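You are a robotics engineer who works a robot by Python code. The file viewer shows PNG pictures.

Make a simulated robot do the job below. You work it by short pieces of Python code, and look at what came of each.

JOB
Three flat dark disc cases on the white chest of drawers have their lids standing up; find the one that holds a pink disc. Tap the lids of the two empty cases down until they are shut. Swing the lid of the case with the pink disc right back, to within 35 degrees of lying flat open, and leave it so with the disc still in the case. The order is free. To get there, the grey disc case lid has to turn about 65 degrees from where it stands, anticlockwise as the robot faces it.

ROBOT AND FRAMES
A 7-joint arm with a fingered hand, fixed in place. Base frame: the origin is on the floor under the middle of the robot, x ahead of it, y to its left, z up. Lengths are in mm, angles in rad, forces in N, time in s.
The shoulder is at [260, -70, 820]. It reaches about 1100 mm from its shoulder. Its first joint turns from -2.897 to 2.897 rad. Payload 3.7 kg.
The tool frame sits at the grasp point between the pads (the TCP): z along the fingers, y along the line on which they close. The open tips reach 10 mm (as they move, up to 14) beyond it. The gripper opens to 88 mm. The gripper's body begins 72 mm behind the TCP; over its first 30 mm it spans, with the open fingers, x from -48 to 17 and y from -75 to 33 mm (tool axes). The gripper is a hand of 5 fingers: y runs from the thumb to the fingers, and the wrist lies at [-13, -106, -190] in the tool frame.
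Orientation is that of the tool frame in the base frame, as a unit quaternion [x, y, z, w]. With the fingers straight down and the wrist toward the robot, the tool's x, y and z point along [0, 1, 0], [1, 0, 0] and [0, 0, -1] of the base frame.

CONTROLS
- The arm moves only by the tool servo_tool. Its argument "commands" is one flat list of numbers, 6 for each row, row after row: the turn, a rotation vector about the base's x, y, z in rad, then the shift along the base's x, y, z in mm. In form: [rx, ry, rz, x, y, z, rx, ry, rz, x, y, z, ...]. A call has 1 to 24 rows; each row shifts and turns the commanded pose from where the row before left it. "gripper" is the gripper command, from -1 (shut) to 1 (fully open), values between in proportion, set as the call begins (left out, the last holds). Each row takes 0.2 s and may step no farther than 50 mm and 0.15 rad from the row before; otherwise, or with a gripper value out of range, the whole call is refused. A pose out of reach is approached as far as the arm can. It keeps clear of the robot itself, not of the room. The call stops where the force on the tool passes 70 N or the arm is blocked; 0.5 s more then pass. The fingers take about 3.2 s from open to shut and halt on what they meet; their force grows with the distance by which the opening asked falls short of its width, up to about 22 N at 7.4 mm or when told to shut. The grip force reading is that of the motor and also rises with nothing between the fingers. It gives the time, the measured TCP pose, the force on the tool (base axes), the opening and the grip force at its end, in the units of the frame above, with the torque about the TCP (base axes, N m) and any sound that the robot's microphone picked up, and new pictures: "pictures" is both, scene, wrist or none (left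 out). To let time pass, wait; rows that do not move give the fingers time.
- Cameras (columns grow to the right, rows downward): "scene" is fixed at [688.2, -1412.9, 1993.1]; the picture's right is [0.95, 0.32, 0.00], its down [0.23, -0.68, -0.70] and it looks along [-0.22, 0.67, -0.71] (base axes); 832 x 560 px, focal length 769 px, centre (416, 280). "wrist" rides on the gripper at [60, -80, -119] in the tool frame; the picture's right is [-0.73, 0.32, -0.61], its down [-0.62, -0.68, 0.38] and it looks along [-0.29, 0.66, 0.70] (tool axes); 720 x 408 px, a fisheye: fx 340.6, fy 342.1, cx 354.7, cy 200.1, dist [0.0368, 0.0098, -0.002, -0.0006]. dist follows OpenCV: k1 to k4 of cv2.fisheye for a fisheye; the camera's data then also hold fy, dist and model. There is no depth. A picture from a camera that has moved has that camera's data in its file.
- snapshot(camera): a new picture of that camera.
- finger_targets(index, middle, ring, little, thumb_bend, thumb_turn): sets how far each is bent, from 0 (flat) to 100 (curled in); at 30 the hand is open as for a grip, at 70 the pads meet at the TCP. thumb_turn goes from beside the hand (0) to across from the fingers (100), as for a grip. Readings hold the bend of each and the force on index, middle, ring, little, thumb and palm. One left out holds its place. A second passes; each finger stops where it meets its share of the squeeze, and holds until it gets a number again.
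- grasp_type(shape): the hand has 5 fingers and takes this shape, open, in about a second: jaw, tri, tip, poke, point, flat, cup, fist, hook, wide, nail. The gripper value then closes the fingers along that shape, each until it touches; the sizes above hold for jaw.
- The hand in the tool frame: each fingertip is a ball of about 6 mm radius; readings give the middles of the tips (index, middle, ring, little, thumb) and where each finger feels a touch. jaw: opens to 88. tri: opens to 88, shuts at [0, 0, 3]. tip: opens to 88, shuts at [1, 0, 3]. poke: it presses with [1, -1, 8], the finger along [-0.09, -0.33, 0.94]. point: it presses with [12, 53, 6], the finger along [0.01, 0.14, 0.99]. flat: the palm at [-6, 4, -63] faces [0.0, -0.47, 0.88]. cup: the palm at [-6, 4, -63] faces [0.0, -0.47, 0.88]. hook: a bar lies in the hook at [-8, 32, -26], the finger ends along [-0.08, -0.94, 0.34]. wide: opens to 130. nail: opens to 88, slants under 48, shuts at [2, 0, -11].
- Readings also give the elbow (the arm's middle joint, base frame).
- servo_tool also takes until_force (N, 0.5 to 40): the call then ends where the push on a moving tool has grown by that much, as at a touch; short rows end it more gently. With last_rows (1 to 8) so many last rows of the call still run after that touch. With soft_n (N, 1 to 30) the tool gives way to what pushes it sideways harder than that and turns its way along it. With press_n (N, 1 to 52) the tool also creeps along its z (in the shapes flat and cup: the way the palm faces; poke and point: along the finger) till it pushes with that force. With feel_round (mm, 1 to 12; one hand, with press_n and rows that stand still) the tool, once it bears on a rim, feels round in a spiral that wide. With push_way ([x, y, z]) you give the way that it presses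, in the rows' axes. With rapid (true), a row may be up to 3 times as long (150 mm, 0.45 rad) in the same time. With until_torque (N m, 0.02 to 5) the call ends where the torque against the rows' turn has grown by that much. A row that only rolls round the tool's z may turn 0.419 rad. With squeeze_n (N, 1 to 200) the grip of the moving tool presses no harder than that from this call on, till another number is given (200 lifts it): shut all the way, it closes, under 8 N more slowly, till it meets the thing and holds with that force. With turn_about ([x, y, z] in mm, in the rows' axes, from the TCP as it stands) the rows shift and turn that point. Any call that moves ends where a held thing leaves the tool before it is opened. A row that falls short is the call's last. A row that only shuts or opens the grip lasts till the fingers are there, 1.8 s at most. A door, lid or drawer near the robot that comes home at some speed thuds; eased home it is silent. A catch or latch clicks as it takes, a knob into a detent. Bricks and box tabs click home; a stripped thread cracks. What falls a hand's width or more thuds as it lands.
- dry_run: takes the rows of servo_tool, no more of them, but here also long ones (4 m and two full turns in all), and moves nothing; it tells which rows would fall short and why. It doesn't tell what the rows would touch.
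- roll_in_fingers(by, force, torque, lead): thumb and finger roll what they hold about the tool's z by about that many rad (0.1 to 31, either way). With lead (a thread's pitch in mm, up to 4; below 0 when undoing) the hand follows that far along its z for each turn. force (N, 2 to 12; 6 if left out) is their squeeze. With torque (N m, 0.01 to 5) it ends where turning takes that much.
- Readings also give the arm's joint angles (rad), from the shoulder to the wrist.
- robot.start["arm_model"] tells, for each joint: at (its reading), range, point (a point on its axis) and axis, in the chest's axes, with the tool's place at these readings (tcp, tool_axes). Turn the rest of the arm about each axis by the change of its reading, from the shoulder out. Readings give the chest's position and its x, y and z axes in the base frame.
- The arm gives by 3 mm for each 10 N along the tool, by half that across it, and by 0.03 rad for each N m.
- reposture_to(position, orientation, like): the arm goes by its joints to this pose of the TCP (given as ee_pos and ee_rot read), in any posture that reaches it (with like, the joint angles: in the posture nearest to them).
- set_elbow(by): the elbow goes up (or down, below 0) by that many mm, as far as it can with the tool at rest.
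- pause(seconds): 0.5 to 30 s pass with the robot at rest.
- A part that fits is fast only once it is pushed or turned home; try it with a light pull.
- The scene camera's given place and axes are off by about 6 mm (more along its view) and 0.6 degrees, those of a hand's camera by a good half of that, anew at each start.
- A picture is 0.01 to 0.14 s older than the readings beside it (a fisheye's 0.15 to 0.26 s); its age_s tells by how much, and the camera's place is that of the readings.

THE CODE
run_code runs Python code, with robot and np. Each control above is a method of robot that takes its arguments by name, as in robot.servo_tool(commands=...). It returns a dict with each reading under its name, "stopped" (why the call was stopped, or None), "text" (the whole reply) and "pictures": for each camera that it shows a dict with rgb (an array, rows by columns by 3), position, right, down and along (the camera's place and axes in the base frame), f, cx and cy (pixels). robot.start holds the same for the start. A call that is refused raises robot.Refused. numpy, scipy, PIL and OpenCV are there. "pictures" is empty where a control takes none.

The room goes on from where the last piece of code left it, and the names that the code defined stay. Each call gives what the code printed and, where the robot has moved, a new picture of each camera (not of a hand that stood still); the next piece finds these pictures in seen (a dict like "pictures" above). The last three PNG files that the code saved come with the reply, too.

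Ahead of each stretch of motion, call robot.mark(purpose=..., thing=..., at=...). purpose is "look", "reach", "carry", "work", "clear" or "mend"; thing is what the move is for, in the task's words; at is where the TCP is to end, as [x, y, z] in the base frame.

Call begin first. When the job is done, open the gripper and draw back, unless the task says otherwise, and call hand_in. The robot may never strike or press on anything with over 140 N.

Request:
begin()

```text
The code runs in /workdir/runs/start0.
time: 0.0
ee_pos: [840.4, -214.0, 1073.5]
ee_rot: [0.707, 0.707, -0.001, 0.0]
force: [0.2, -1.0, 0.1]
torque: [0.01, 0.04, -0.05]
width: 88.0
gripper_force: 0.0
shape: jaw
bend: [30.0, 30.0, 30.0, 30.0, 30.0, 97.0]
finger forces: [0.1, 0.1, 0.1, 0.0, 0.1, 0.0]
fingertips: [[4.9, 48.9, 2.0], [-8.4, 50.8, 3.3], [-23.2, 49.5, 0.4], [-35.7, 47.6, -16.1], [0.2, -49.1, 0.8]]
joint angles: [0.295, 0.089, -0.024, 1.621, 0.264, 0.829, -0.438]
elbow: [338.7, -96.4, 1282.4]
chest position: [261.9, 0.3, 819.4]
chest axes: [[1.0, 0.0, -0.001], [0.0, 1.0, 0.0005], [0.001, -0.0005, 1.0]]
at 0 s; pictures: scene, wrist
```

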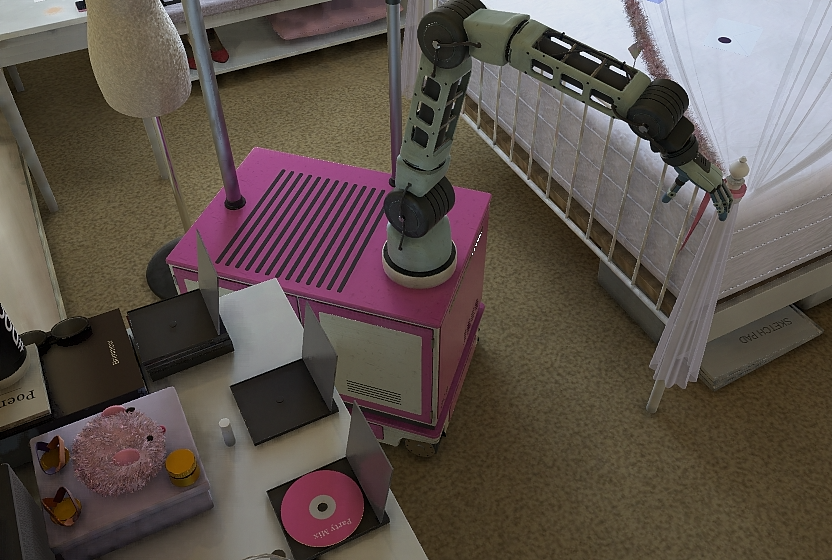

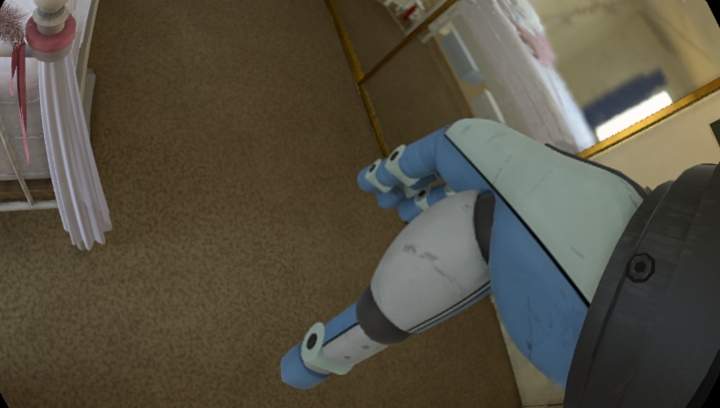

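```python
from PIL import Image
import json
s=robot.start
print(s.keys())
print(s['arm_model'])
for k,p in s['pictures'].items():
    print(k,{a:b for a,b in p.items() if a!='rgb'})
r=robot.snapshot(camera='scene')
print(r['text'])
sc=s['pictures']['scene']
im=Image.fromarray(sc['rgb'])
im.save('scene0.png')
im.crop((100,210,440,560)).resize((1360,1400),Image.LANCZOS).save('c0.png')
```

```text
dict_keys(['stopped', 'text', 'time', 'ee_pos', 'ee_rot', 'force', 'torque', 'width', 'gripper_force', 'shape', 'bend', 'finger forces', 'fingertips', 'joint angles', 'elbow', 'chest position', 'chest axes', 'pictures', 'arm_model'])
{'at': [0.29566, 0.08884, -0.02531, 1.62089, 0.26302, 0.82851, -0.43808], 'range': [[-2.86234, 2.86234], [-1.46608, 2.05949], [-2.56563, 2.56563], [0.03491, 2.56563], [-2.86234, 2.86234], [-2.00713, 2.00713], [-3.00197, 3.00197]], 'point': [[-0.7, -69.6, -159.4], [-0.8, -69.6, 0.6], [10.9, -73.1, 140.0], [77.8, -94.5, 461.6], [207.7, -137.6, 484.9], [472.0, -225.6, 446.3], [514.2, -225.6, 390.4]], 'axis': [[0.001, -0.0005, -1.0], [0.2914, 0.9566, -0.0002], [0.0838, -0.0253, 0.9962], [0.3153, 0.949, -0.0024], [0.9399, -0.3127, -0.1372], [0.3386, 0.9057, 0.2552], [0.6026, -0.0004, -0.7981]], 'slides': [False, False, False, False, False, False, False], 'tcp': [578.1, -213.0, 256.6], 'tool_axes': [[0.0001, 1.0, -0.0004], [1.0, -0.0001, 0.001], [0.001, -0.0004, -1.0]]}
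scene {'position': array([  688.2, -1412.9,  1993.1]), 'right': array([0.9484, 0.3171, 0.    ]), 'down': array([ 0.2259, -0.6758, -0.7016]), 'along': array([-0.2224,  0.6654, -0.7126]), 'f': 769.3, 'cx': 416.0, 'cy': 280.0, 'age_s': 0.094}
wrist {'position': array([ 760.1, -155.1, 1193.2]), 'right': array([ 0.3245, -0.7259,  0.6064]), 'down': array([-0.6808, -0.6243, -0.383 ]), 'along': array([ 0.6566, -0.2886, -0.6968]), 'f': 340.6, 'cx': 354.7, 'cy': 200.1, 'fy': 342.1, 'dist': array([ 0.0368,  0.0098, -0.002 , -0.0006]), 'model': 'fisheye', 'age_s': 0.174}
taken
at 0 s; pictures: scene0.png, c0.png
```

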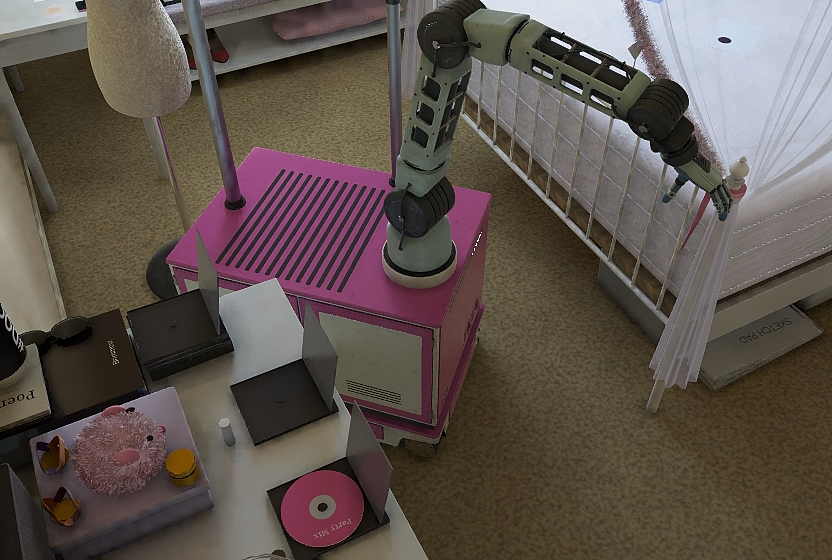

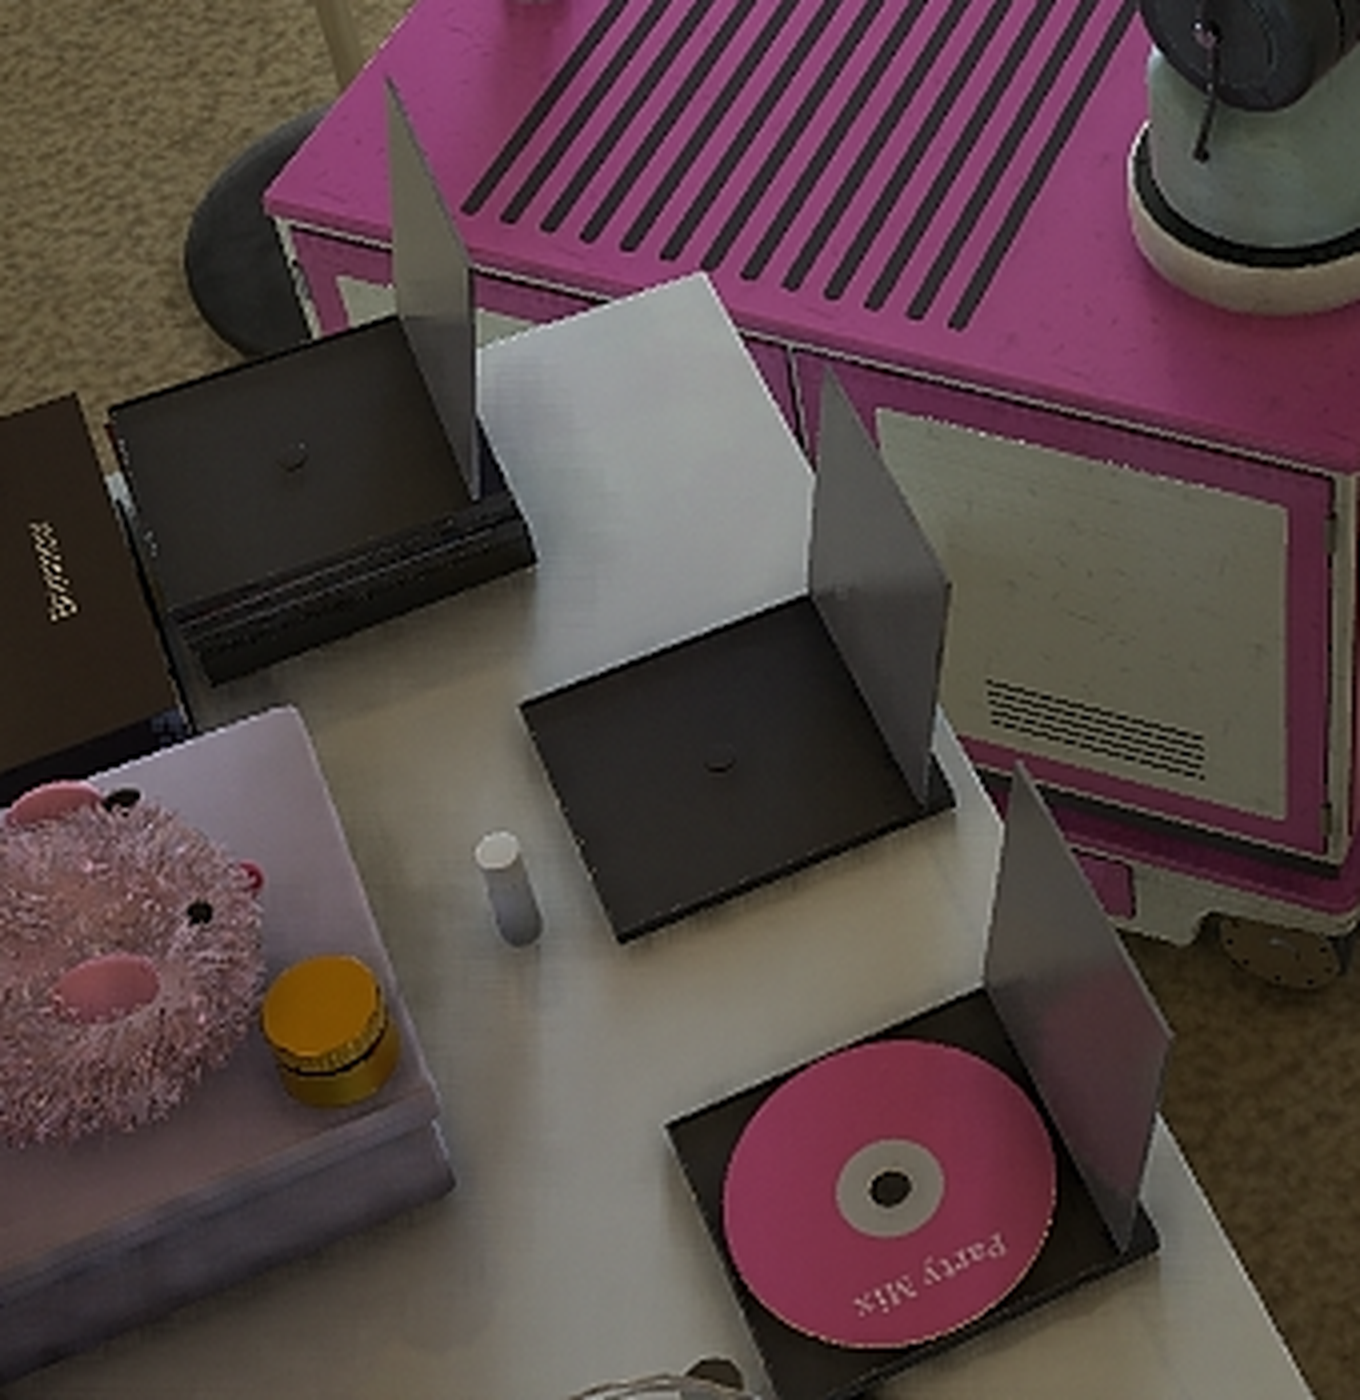

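```python
from PIL import ImageDraw
def avgpic(cam,n=8):
    a=[]
    for i in range(n):
        r=robot.snapshot(camera=cam); p=r['pictures'][cam]; a.append(p['rgb'].astype(float))
    p=dict(p); p['rgb']=np.mean(a,0); return p
S=avgpic('scene',10)
def zoom(rgb,box,k,name,gamma=0.6,step=10,pts=None,lines=None):
    a=(255*(np.clip(rgb,0,255)/255.)**gamma).astype(np.uint8)
    im=Image.fromarray(a).crop(box).resize(((box[2]-box[0])*k,(box[3]-box[1])*k),Image.BICUBIC)
    d=ImageDraw.Draw(im)
    for x in range((box[0]//step+1)*step,box[2],step):
        X=(x-box[0]+.5)*k; d.line([(X,0),(X,8)],fill=(255,255,0)); d.text((X+2,8),str(x),fill=(255,255,0))
    for y in range((box[1]//step+1)*step,box[3],step):
        Y=(y-box[1]+.5)*k; d.line([(0,Y),(8,Y)],fill=(255,255,0)); d.text((10,Y-5),str(y),fill=(255,255,0))
    f=lambda p:((p[0]-box[0]+.5)*k,(p[1]-box[1]+.5)*k)
    if pts is not None:
        for p in pts:
            X,Y=f(p); d.ellipse([X-3,Y-3,X+3,Y+3],outline=(0,255,0))
    if lines is not None:
        for l in lines:
            d.line([f(p) for p in l],fill=(0,255,255),width=1)
    im.save(name)
zoom(S['rgb'],(115,220,245,390),8,'a.png')
zoom(S['rgb'],(220,290,350,455),8,'b.png')
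zoom(S['rgb'],(255,390,405,560),8,'c.png')
```

```text
at 0 s; pictures: a.png, b.png, c.png
```

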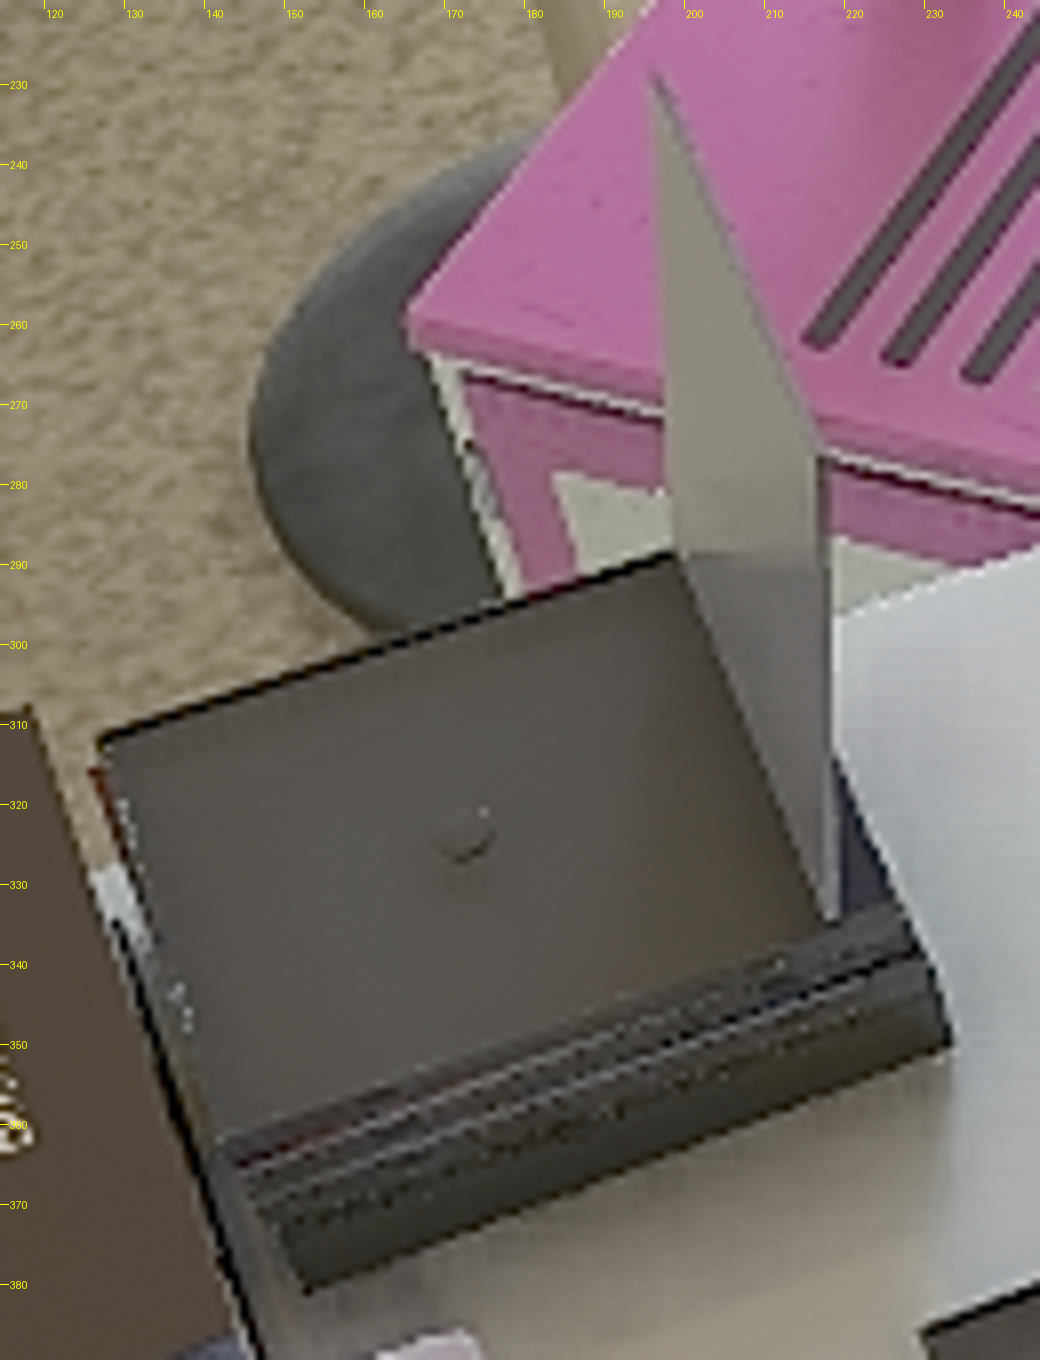

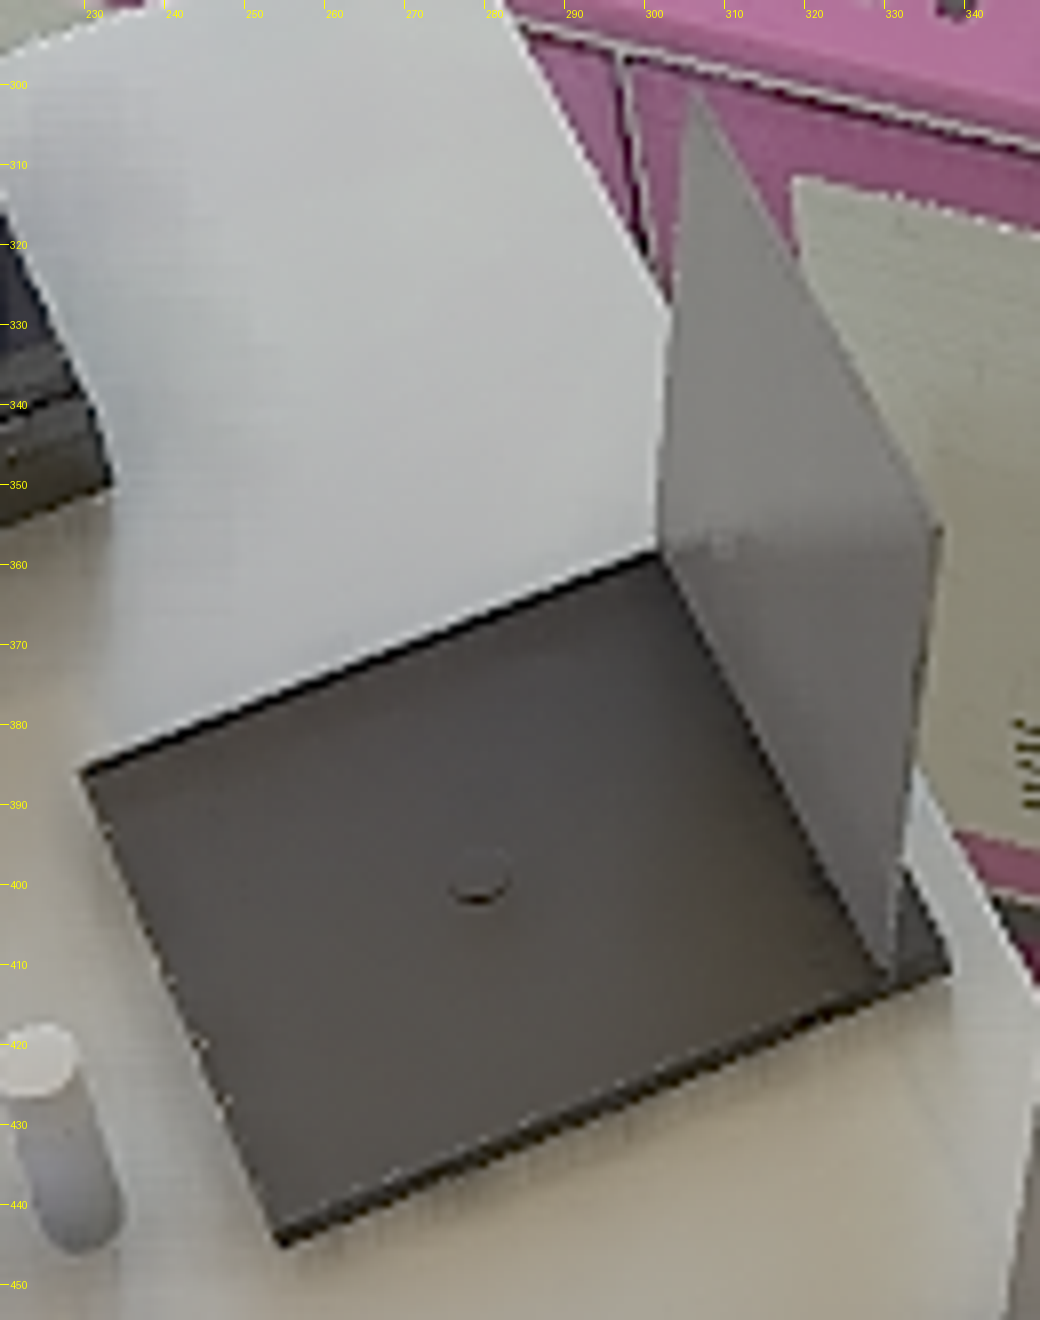

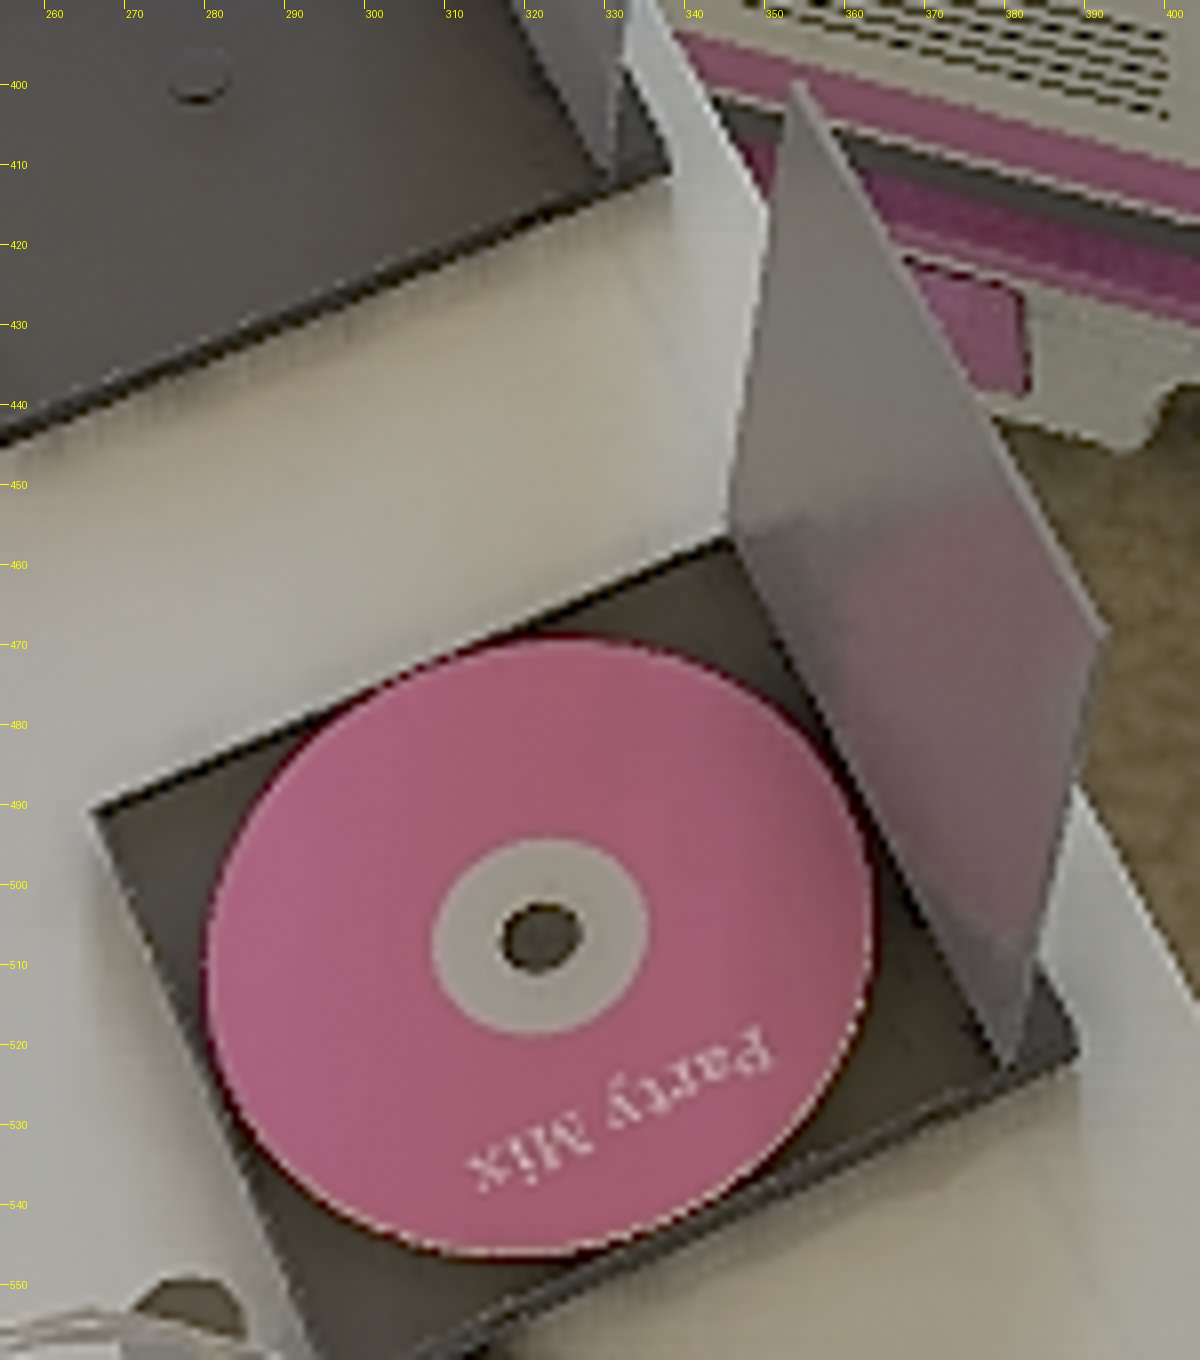

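```python
import cv2
from scipy.optimize import least_squares
from scipy.spatial.transform import Rotation as Rot
np.set_printoptions(precision=3,suppress=True,linewidth=160)
def ray(p,u,v):
    if p.get('model')=='fisheye':
        x=(u-p['cx'])/p['f']; y=(v-p['cy'])/p['fy']; td=np.hypot(x,y); t=td; k=p['dist']
        for i in range(30): t=td/(1+k[0]*t**2+k[1]*t**4+k[2]*t**6+k[3]*t**8)
        d=np.array([x/td*np.sin(t),y/td*np.sin(t),np.cos(t)])
    else:
        d=np.array([(u-p['cx'])/p['f'],(v-p['cy'])/p['f'],1])
    w=d[0]*np.array(p['right'])+d[1]*np.array(p['down'])+d[2]*np.array(p['along'])
    return w/np.linalg.norm(w)
def onz(p,u,v,z):
    w=ray(p,u,v); o=np.array(p['position']); return o+w*(z-o[2])/w[2]
def proj(p,X):
    d=np.array(X,float)-p['position']; c=np.array([d@p['right'],d@p['down'],d@p['along']])
    if p.get('model')=='fisheye':
        r=np.hypot(c[0],c[1]); t=np.arctan2(r,c[2]); k=p['dist']; td=t*(1+k[0]*t**2+k[1]*t**4+k[2]*t**6+k[3]*t**8)
        return np.array([p['cx']+p['f']*td*c[0]/r,p['cy']+p['fy']*td*c[1]/r])
    return np.array([p['cx']+p['f']*c[0]/c[2],p['cy']+p['f']*c[1]/c[2]])
a=S['rgb']
m=((a[...,0]-a[...,1]>45)&(a[...,0]>85)).astype(np.uint8); m[:460]=0; m[:,:270]=0; m[:,368:]=0
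cs,_=cv2.findContours(m,cv2.RETR_EXTERNAL,cv2.CHAIN_APPROX_NONE); c=max(cs,key=cv2.contourArea)[:,0,:]
for z in [900,950,980,1000,1020]:
    P=np.array([onz(S,u,v,z) for u,v in c])
    e=cv2.fitEllipse(P[:,:2].astype(np.float32)); print(z,e)
def px(box,k,X,Y): return (box[0]+X/k-.5,box[1]+Y/k-.5)
A=[px((115,220),8,*q) for q in [(96,738),(676,548),(832,922),(222,1142),(652,68),(826,452),(955,1045),(305,1297)]]
B=[px((220,290),8,*q) for q in [(78,768),(657,546),(890,975),(275,1232),(694,85),(940,527),(952,972),(282,1250)]]
C=[px((255,390),8,*q) for q in [(88,812),(727,532),(1008,1070),(795,80),(1108,632),(1080,1052)]]
for z in [980,1000]:
  for n,Q in zip('ABC',[A,B,C]):
    P=np.array([onz(S,*q,z) for q in Q]); print(n,z); print(P); print(np.linalg.norm(P[0]-P[1]),np.linalg.norm(P[2]-P[1]))
```

```text
900 ((364.30596923828125, -904.7002563476562), (124.39949035644531, 126.43750762939453), 40.661293029785156)
950 ((379.1213684082031, -927.946044921875), (118.70928192138672, 120.6540756225586), 40.66116714477539)
980 ((388.0105895996094, -941.8934936523438), (115.29515075683594, 117.18401336669922), 40.661075592041016)
1000 ((393.936767578125, -951.1918334960938), (113.0190658569336, 114.8706283569336), 40.661136627197266)
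1020 ((399.8629150390625, -960.4901733398438), (110.74298095703125, 112.55726623535156), 40.6610107421875)
A 980
[[ -90.489 -704.973  980.   ]
 [   2.049 -612.257  980.   ]
 [  90.592 -700.908  980.   ]
 [  -0.905 -795.082  980.   ]
 [ -86.864 -468.     980.   ]
 [  19.453 -573.79   980.   ]
 [ 132.001 -723.117  980.   ]
 [  37.464 -824.671  980.   ]]
130.99443715026985 125.29517578505997
B 980
[[ 160.056 -791.943  980.   ]
 [ 247.83  -701.791  980.   ]
 [ 336.567 -786.292  980.   ]
 [ 248.191 -878.029  980.   ]
 [ 200.618 -577.861  980.   ]
 [ 302.251 -678.208  980.   ]
 [ 347.921 -781.744  980.   ]
 [ 251.276 -881.195  980.   ]]
125.8242989739619 122.53390330972456
C 980
[[ 300.908 -944.976  980.   ]
 [ 389.083 -853.991  980.   ]
 [ 477.072 -939.027  980.   ]
 [ 362.786 -753.415  980.   ]
 [ 464.39  -851.287  980.   ]
 [ 487.945 -931.806  980.   ]]
126.70053865514919 122.36544132111511
A 1000
[[ -75.117 -718.949 1000.   ]
 [  15.594 -628.063 1000.   ]
 [ 102.39  -714.964 1000.   ]
 [  12.699 -807.279 1000.   ]
 [ -71.563 -486.654 1000.   ]
 [  32.655 -590.355 1000.   ]
 [ 142.981 -736.734 1000.   ]
 [  50.311 -836.283 1000.   ]]
128.40842516428097 122.82167512796651
B 1000
[[ 170.482 -804.202 1000.   ]
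 [ 256.524 -715.829 1000.   ]
 [ 343.508 -798.662 1000.   ]
 [ 256.877 -888.588 1000.   ]
 [ 210.244 -594.345 1000.   ]
 [ 309.87  -692.712 1000.   ]
 [ 354.639 -794.203 1000.   ]
 [ 259.902 -891.691 1000.   ]]
123.34035269079224 120.11491400344237
C 1000
[[ 308.554 -954.214 1000.   ]
 [ 394.988 -865.025 1000.   ]
 [ 481.24  -948.382 1000.   ]
 [ 369.21  -766.434 1000.   ]
 [ 468.808 -862.374 1000.   ]
 [ 491.899 -941.303 1000.   ]]
124.19929418461034 119.94977768828296
at 0 s; pictures: none, as the robot has not moved
```

```python
def model(par):
    x,y,z,yaw,ang,L,W,Lt=par
    u=np.array([np.cos(yaw),np.sin(yaw),0]); v=np.array([np.sin(yaw),-np.cos(yaw),0]); h=np.array([x,y,z])
    d=-u*np.cos(ang)+np.array([0,0,1])*np.sin(ang)
    return np.array([h-Lt*u-W/2*v,h-W/2*v,h+W/2*v,h-Lt*u+W/2*v,h+L*d-W/2*v,h+L*d+W/2*v])
fits={}
for n,Q,idx in [('A',A[:6],[0,1,2,3,4,5]),('B',B[:6],[0,1,2,3,4,5]),('C',C[:5],[0,1,2,4,5])]:
    def res(q):
        M=model([*q[:6],125,q[6]])
        return np.concatenate([proj(S,M[i])-np.array(p) for i,p in zip(idx,Q)]+[[(q[5]-q[6])*0.5]])
    o=least_squares(res,[200,-800,960,.8,1.8,130,130]); fits[n]=o.x
    print(n,o.x,np.degrees(o.x[3:5]),o.fun)
for z in [950]:
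    for nm,q in dict(corner=(276,278),edge1=(303,328),edge2=(404,516),edge3=(427,560),side=(218,297),tubebase=(229,441),Bbot=B[7],Bbot2=B[6],Abot=A[6],Abot2=A[7],Cbot=C[5],box1=(213,508),box2=(60,560)).items():
        print(nm,onz(S,*q,z))
zoom(S['rgb'],(0,270,300,560),4,'a.png',step=20)
zoom(S['rgb'],(600,40,800,260),5,'b.png',step=20)
```

```text
A [  59.155 -670.437 1000.151    0.791    1.737  132.475  130.225] [45.328 99.508] [-0.884 -0.181  0.039 -0.723  0.842 -0.094 -0.222 -0.244  0.2    1.098  0.009  0.092  1.125]
B [ 287.278 -734.836  967.567    0.803    1.736  131.007  129.376] [46.023 99.456] [-0.614 -0.031  0.383 -0.691  0.142 -0.148 -0.13  -0.097 -0.175  0.892  0.377  0.03   0.815]
C [ 428.16  -886.122  961.165    0.804    1.745  131.627  130.179] [46.074 99.975] [-0.561  0.008  0.027 -0.489  0.242 -0.426  0.225  0.576  0.047  0.272  0.724]
corner [ 107.665 -518.501  950.   ]
edge1 [ 208.816 -617.647  950.   ]
edge2 [ 499.448 -903.468  950.   ]
edge3 [ 551.752 -956.023  950.   ]
side [  27.037 -597.948  950.   ]
tubebase [ 195.848 -870.508  950.   ]
Bbot [ 238.338 -865.45   950.   ]
Bbot2 [ 337.845 -763.054  950.   ]
Abot [ 115.531 -702.691  950.   ]
Abot2 [  18.195 -807.252  950.   ]
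Cbot [ 482.015 -917.56   950.   ]
box1 [ 228.472 -980.678  950.   ]
box2 [   64.189 -1119.041   950.   ]
at 0 s; pictures: a.png, b.png
```

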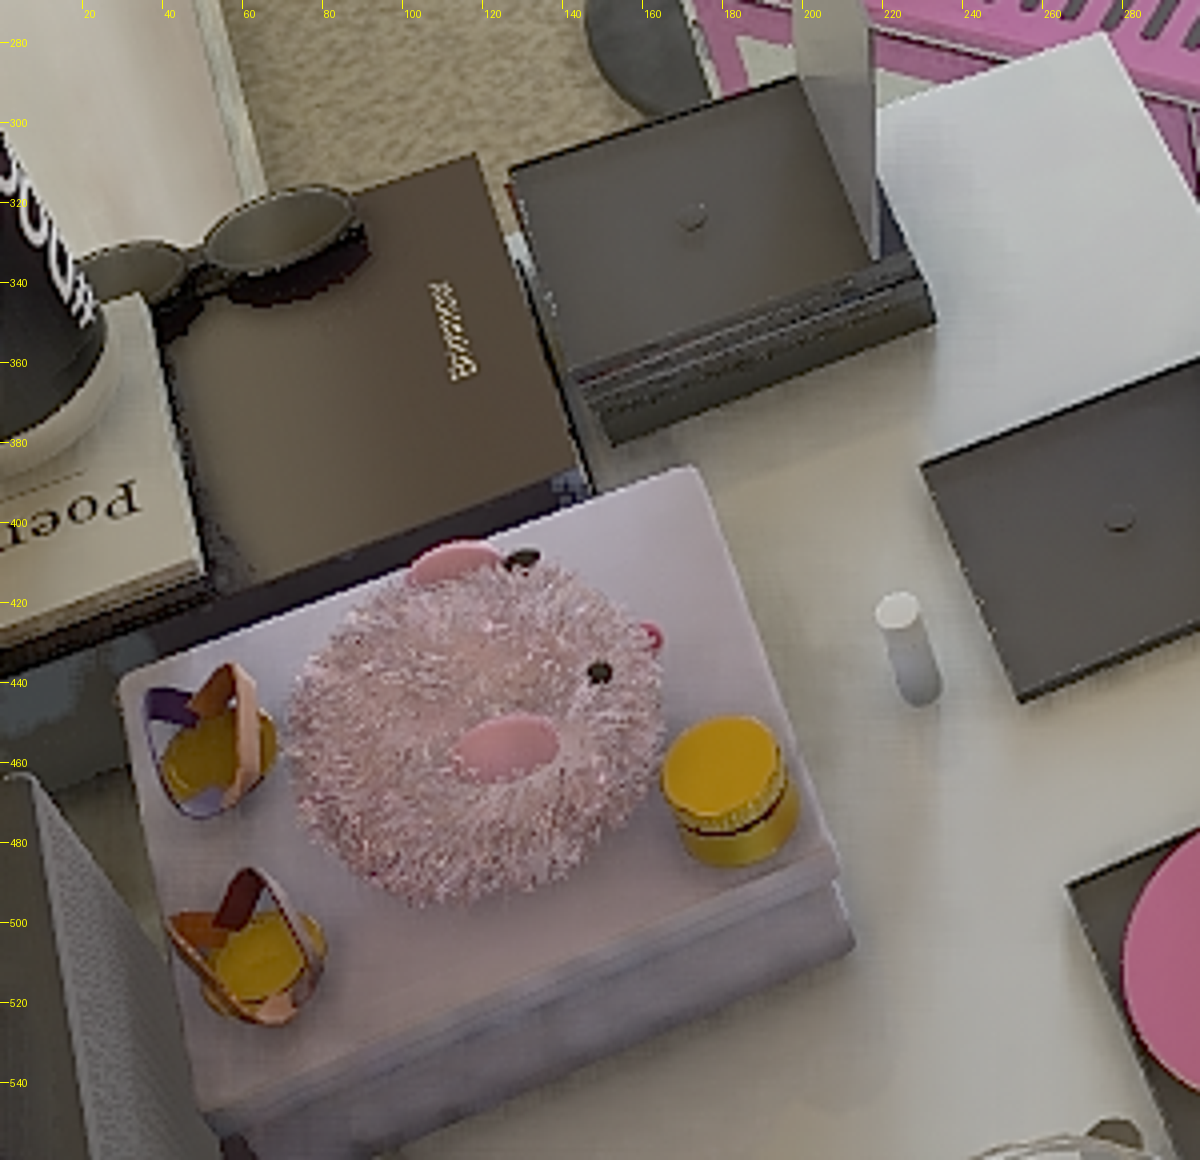

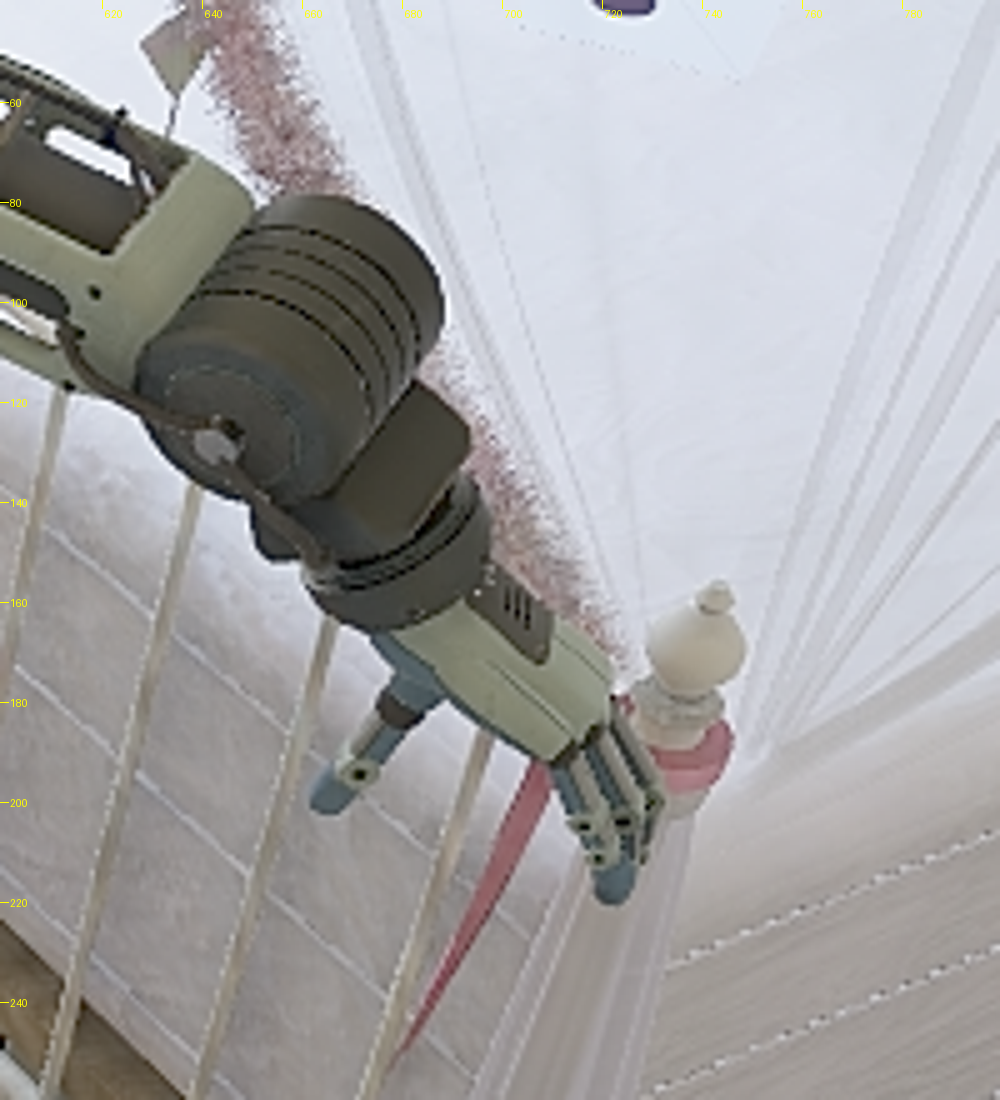

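```python
last=robot.start
def pose(r=None):
    r=r or last
    return np.array(r['ee_pos'],float),Rot.from_quat(r['ee_rot'])
p0,R0=pose()
tips=[p0+R0.apply(t) for t in last['fingertips']]
print([proj(S,t) for t in tips])
am=robot.start['arm_model']; ch=np.array(last['chest position'])
zoom(S['rgb'],(620,90,760,240),7,'b.png',pts=[proj(S,t) for t in tips]+[proj(S,ch+np.array(q)) for q in am['point']])
Z=np.array([0,0,1.])
def ori(yaw_deg,pitch_deg=0,roll_deg=0):
    a=np.radians(yaw_deg); y=np.array([np.cos(a),np.sin(a),0]); z=-Z; x=np.cross(y,z)
    return Rot.from_matrix(np.c_[x,y,z])*Rot.from_euler('x',-pitch_deg,degrees=True)*Rot.from_euler('y',roll_deg,degrees=True)
TIP=np.array([12,52.2,0.])
def rows_from(poses,start=None):
    p,R=start or pose(); out=[]
    for t,Rn in poses:
        pn=np.array(t)-Rn.apply(TIP)
        out+=list((Rn*R.inv()).as_rotvec())+list(pn-p); p,R=pn,Rn
    return [float(x) for x in out]
def frame(f):
    yaw=f[3]; return np.array(f[:3]),np.array([np.cos(yaw),np.sin(yaw),0]),np.array([np.sin(yaw),-np.cos(yaw),0])
def lidpt(f,deg,r,off,s=0):
    h,u,v=frame(f); a=np.radians(deg)
    return h+r*(-u*np.cos(a)+Z*np.sin(a))+off*(u*np.sin(a)+Z*np.cos(a))+s*v
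fA,fB,fC=fits['A'],fits['B'],fits['C']
print(ori(-134,15).as_matrix())
RC=ori(-44)
plan=[(lidpt(fC,100,112,-28)+[0,0,90],RC),(lidpt(fC,100,112,-28),RC),(lidpt(fC,130,112,-7),RC),(lidpt(fC,165,112,-7),RC),(lidpt(fC,165,112,-7)+[0,0,70],RC),
(lidpt(fB,100,112,35),ori(-134,15)),(lidpt(fB,50,112,7),ori(-134,7)),(lidpt(fB,0,112,7),ori(-134,0)),(lidpt(fB,70,150,7),ori(-134,7)),
(lidpt(fA,100,112,35),ori(-134,15)),(lidpt(fA,50,112,7),ori(-134,7)),(lidpt(fA,0,112,7),ori(-134,0))]
for t,_ in plan: print(t)
print(robot.dry_run(commands=rows_from(plan))['text'])
```

```text
[array([727.649, 213.88 ]), array([728.179, 219.138]), array([727.518, 222.857]), array([728.764, 220.033]), array([673.018, 203.995])]
[[ 0.719 -0.671 -0.18 ]
 [-0.695 -0.695 -0.186]
 [ 0.     0.259 -0.966]]
[ 422.523 -891.975 1166.326]
[ 422.523 -891.975 1076.326]
[ 474.383 -838.133 1051.461]
[ 501.953 -809.509  996.914]
[ 501.953 -809.509 1066.914]
[ 324.716 -696.036 1071.788]
[ 241.013 -782.784 1057.864]
[ 209.509 -815.434  974.567]
[ 256.223 -767.021 1110.915]
[  97.061 -632.094 1104.372]
[  12.311 -717.821 1090.448]
[ -19.586 -750.086 1007.151]
would fall short: row 1 (row 1: the arm is stretched; short by 38.0 mm and 0.035 rad; another posture of the arm reaches the last pose)
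fingertips at the last pose, as now bent (base frame): [[-24.0, -743.0, 1007.0], [-34.0, -734.0, 1006.0], [-44.0, -724.0, 1009.0], [-52.0, -713.0, 1025.0], [42.0, -668.0, 1008.0]]
at 0 s; pictures: scene, wrist, b.png
```

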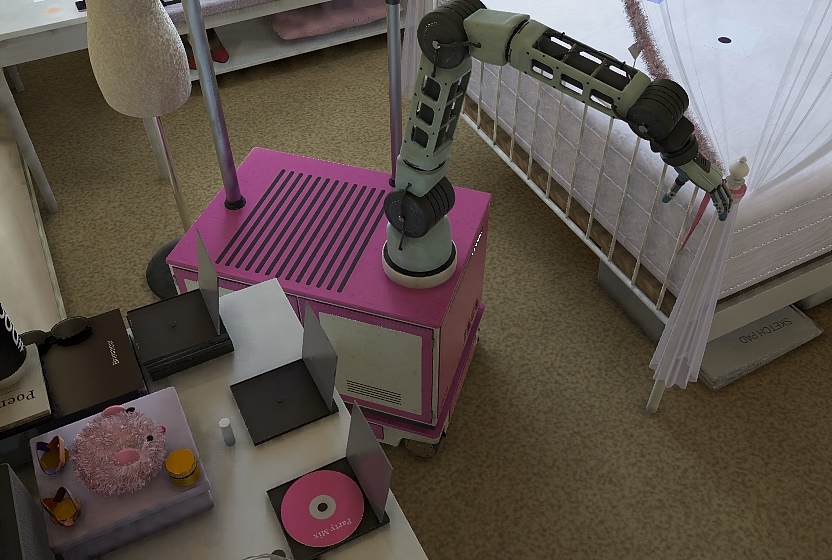

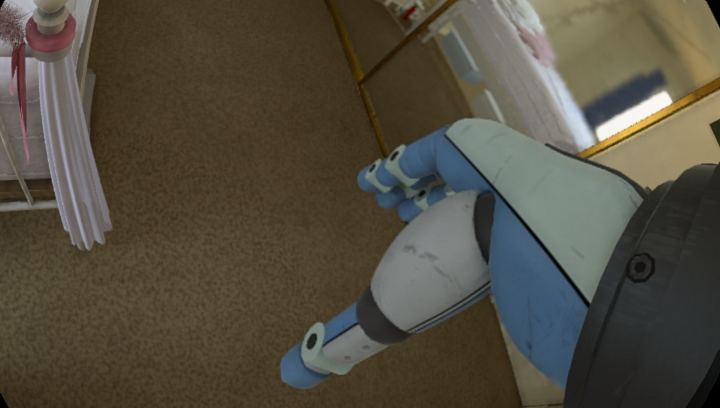

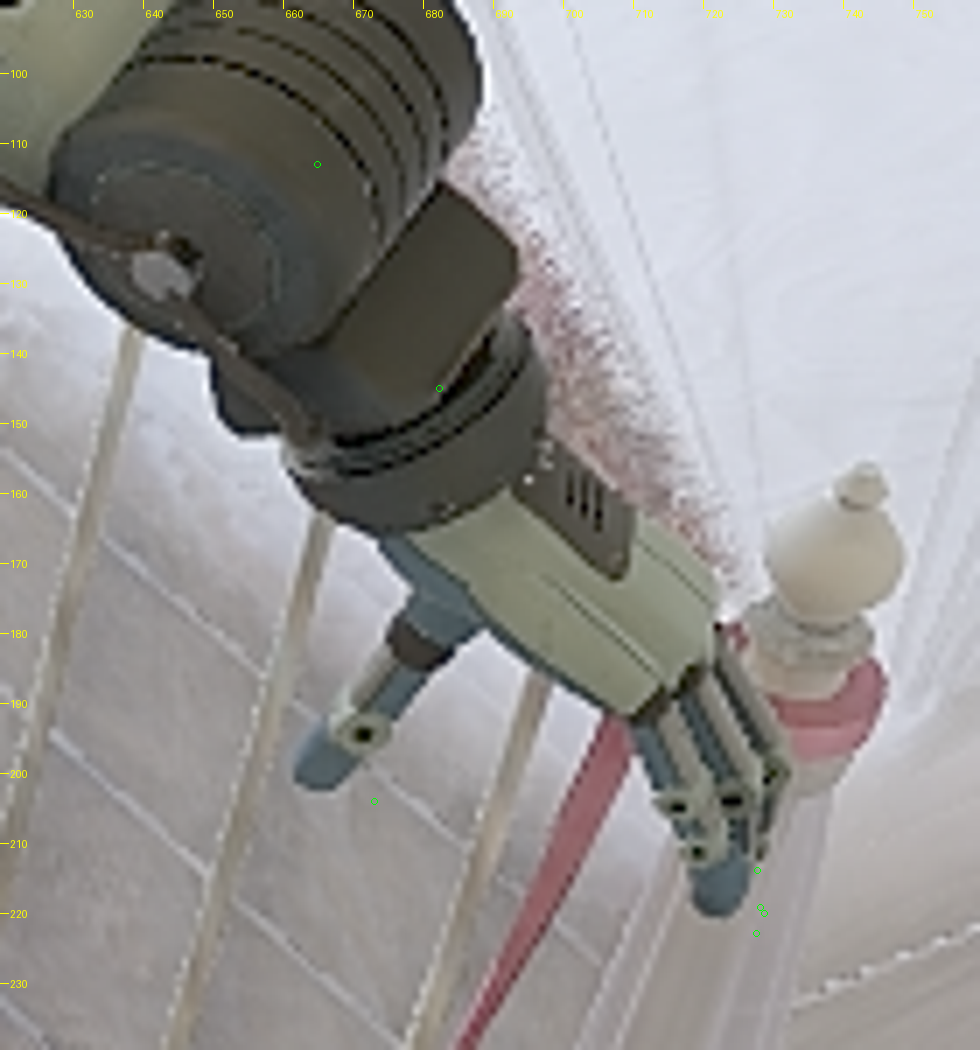

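```python
Cx=np.array(last['chest axes']).T
J=[ch+Cx@np.array(q) for q in am['point']]
circ=lambda c,r:[proj(S,c+r*np.array([np.cos(t),np.sin(t),0])) for t in np.linspace(0,2*np.pi,60)]
zoom(S['rgb'],(360,0,520,310),4,'b.png',pts=[proj(S,j) for j in J],lines=[circ(J[0],88),circ(J[0]-[0,0,35],88)],step=20)
W0=robot.start['pictures']['wrist']
zoom(W0['rgb'],(250,100,550,408),4,'a.png',pts=[proj(W0,t) for t in tips],step=20)
for yaw,pit in [(-44,0),(-55,0),(-55,10),(-65,0),(-65,10),(-75,5)]:
    R=ori(yaw,pit)
    for dz,s in [(70,0),(70,-30),(60,-60)]:
        print(yaw,pit,dz,s,robot.dry_run(commands=rows_from([(lidpt(fC,100,112,-25,s)+[0,0,dz],R)]))['text'].split('\n')[0])
```

```text
-44 0 70 0 would fall short: row 1 (row 1: the arm is stretched; short by 14.0 mm and 0.017 rad; no clear posture reaches the last pose from here; it does with the tool turned by [-0.367, -0.384, 0.0] rad about the base axes)
-44 0 70 -30 every row is in reach
-44 0 60 -60 every row is in reach
-55 0 70 0 every row is in reach
-55 0 70 -30 every row is in reach
-55 0 60 -60 every row is in reach
-55 10 70 0 every row is in reach
-55 10 70 -30 every row is in reach
-55 10 60 -60 every row is in reach
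-65 0 70 0 every row is in reach
-65 0 70 -30 every row is in reach
-65 0 60 -60 every row is in reach
-65 10 70 0 every row is in reach
-65 10 70 -30 every row is in reach
-65 10 60 -60 every row is in reach
-75 5 70 0 every row is in reach
-75 5 70 -30 every row is in reach
-75 5 60 -60 every row is in reach
at 0 s; pictures: scene, wrist, b.png, a.png
```

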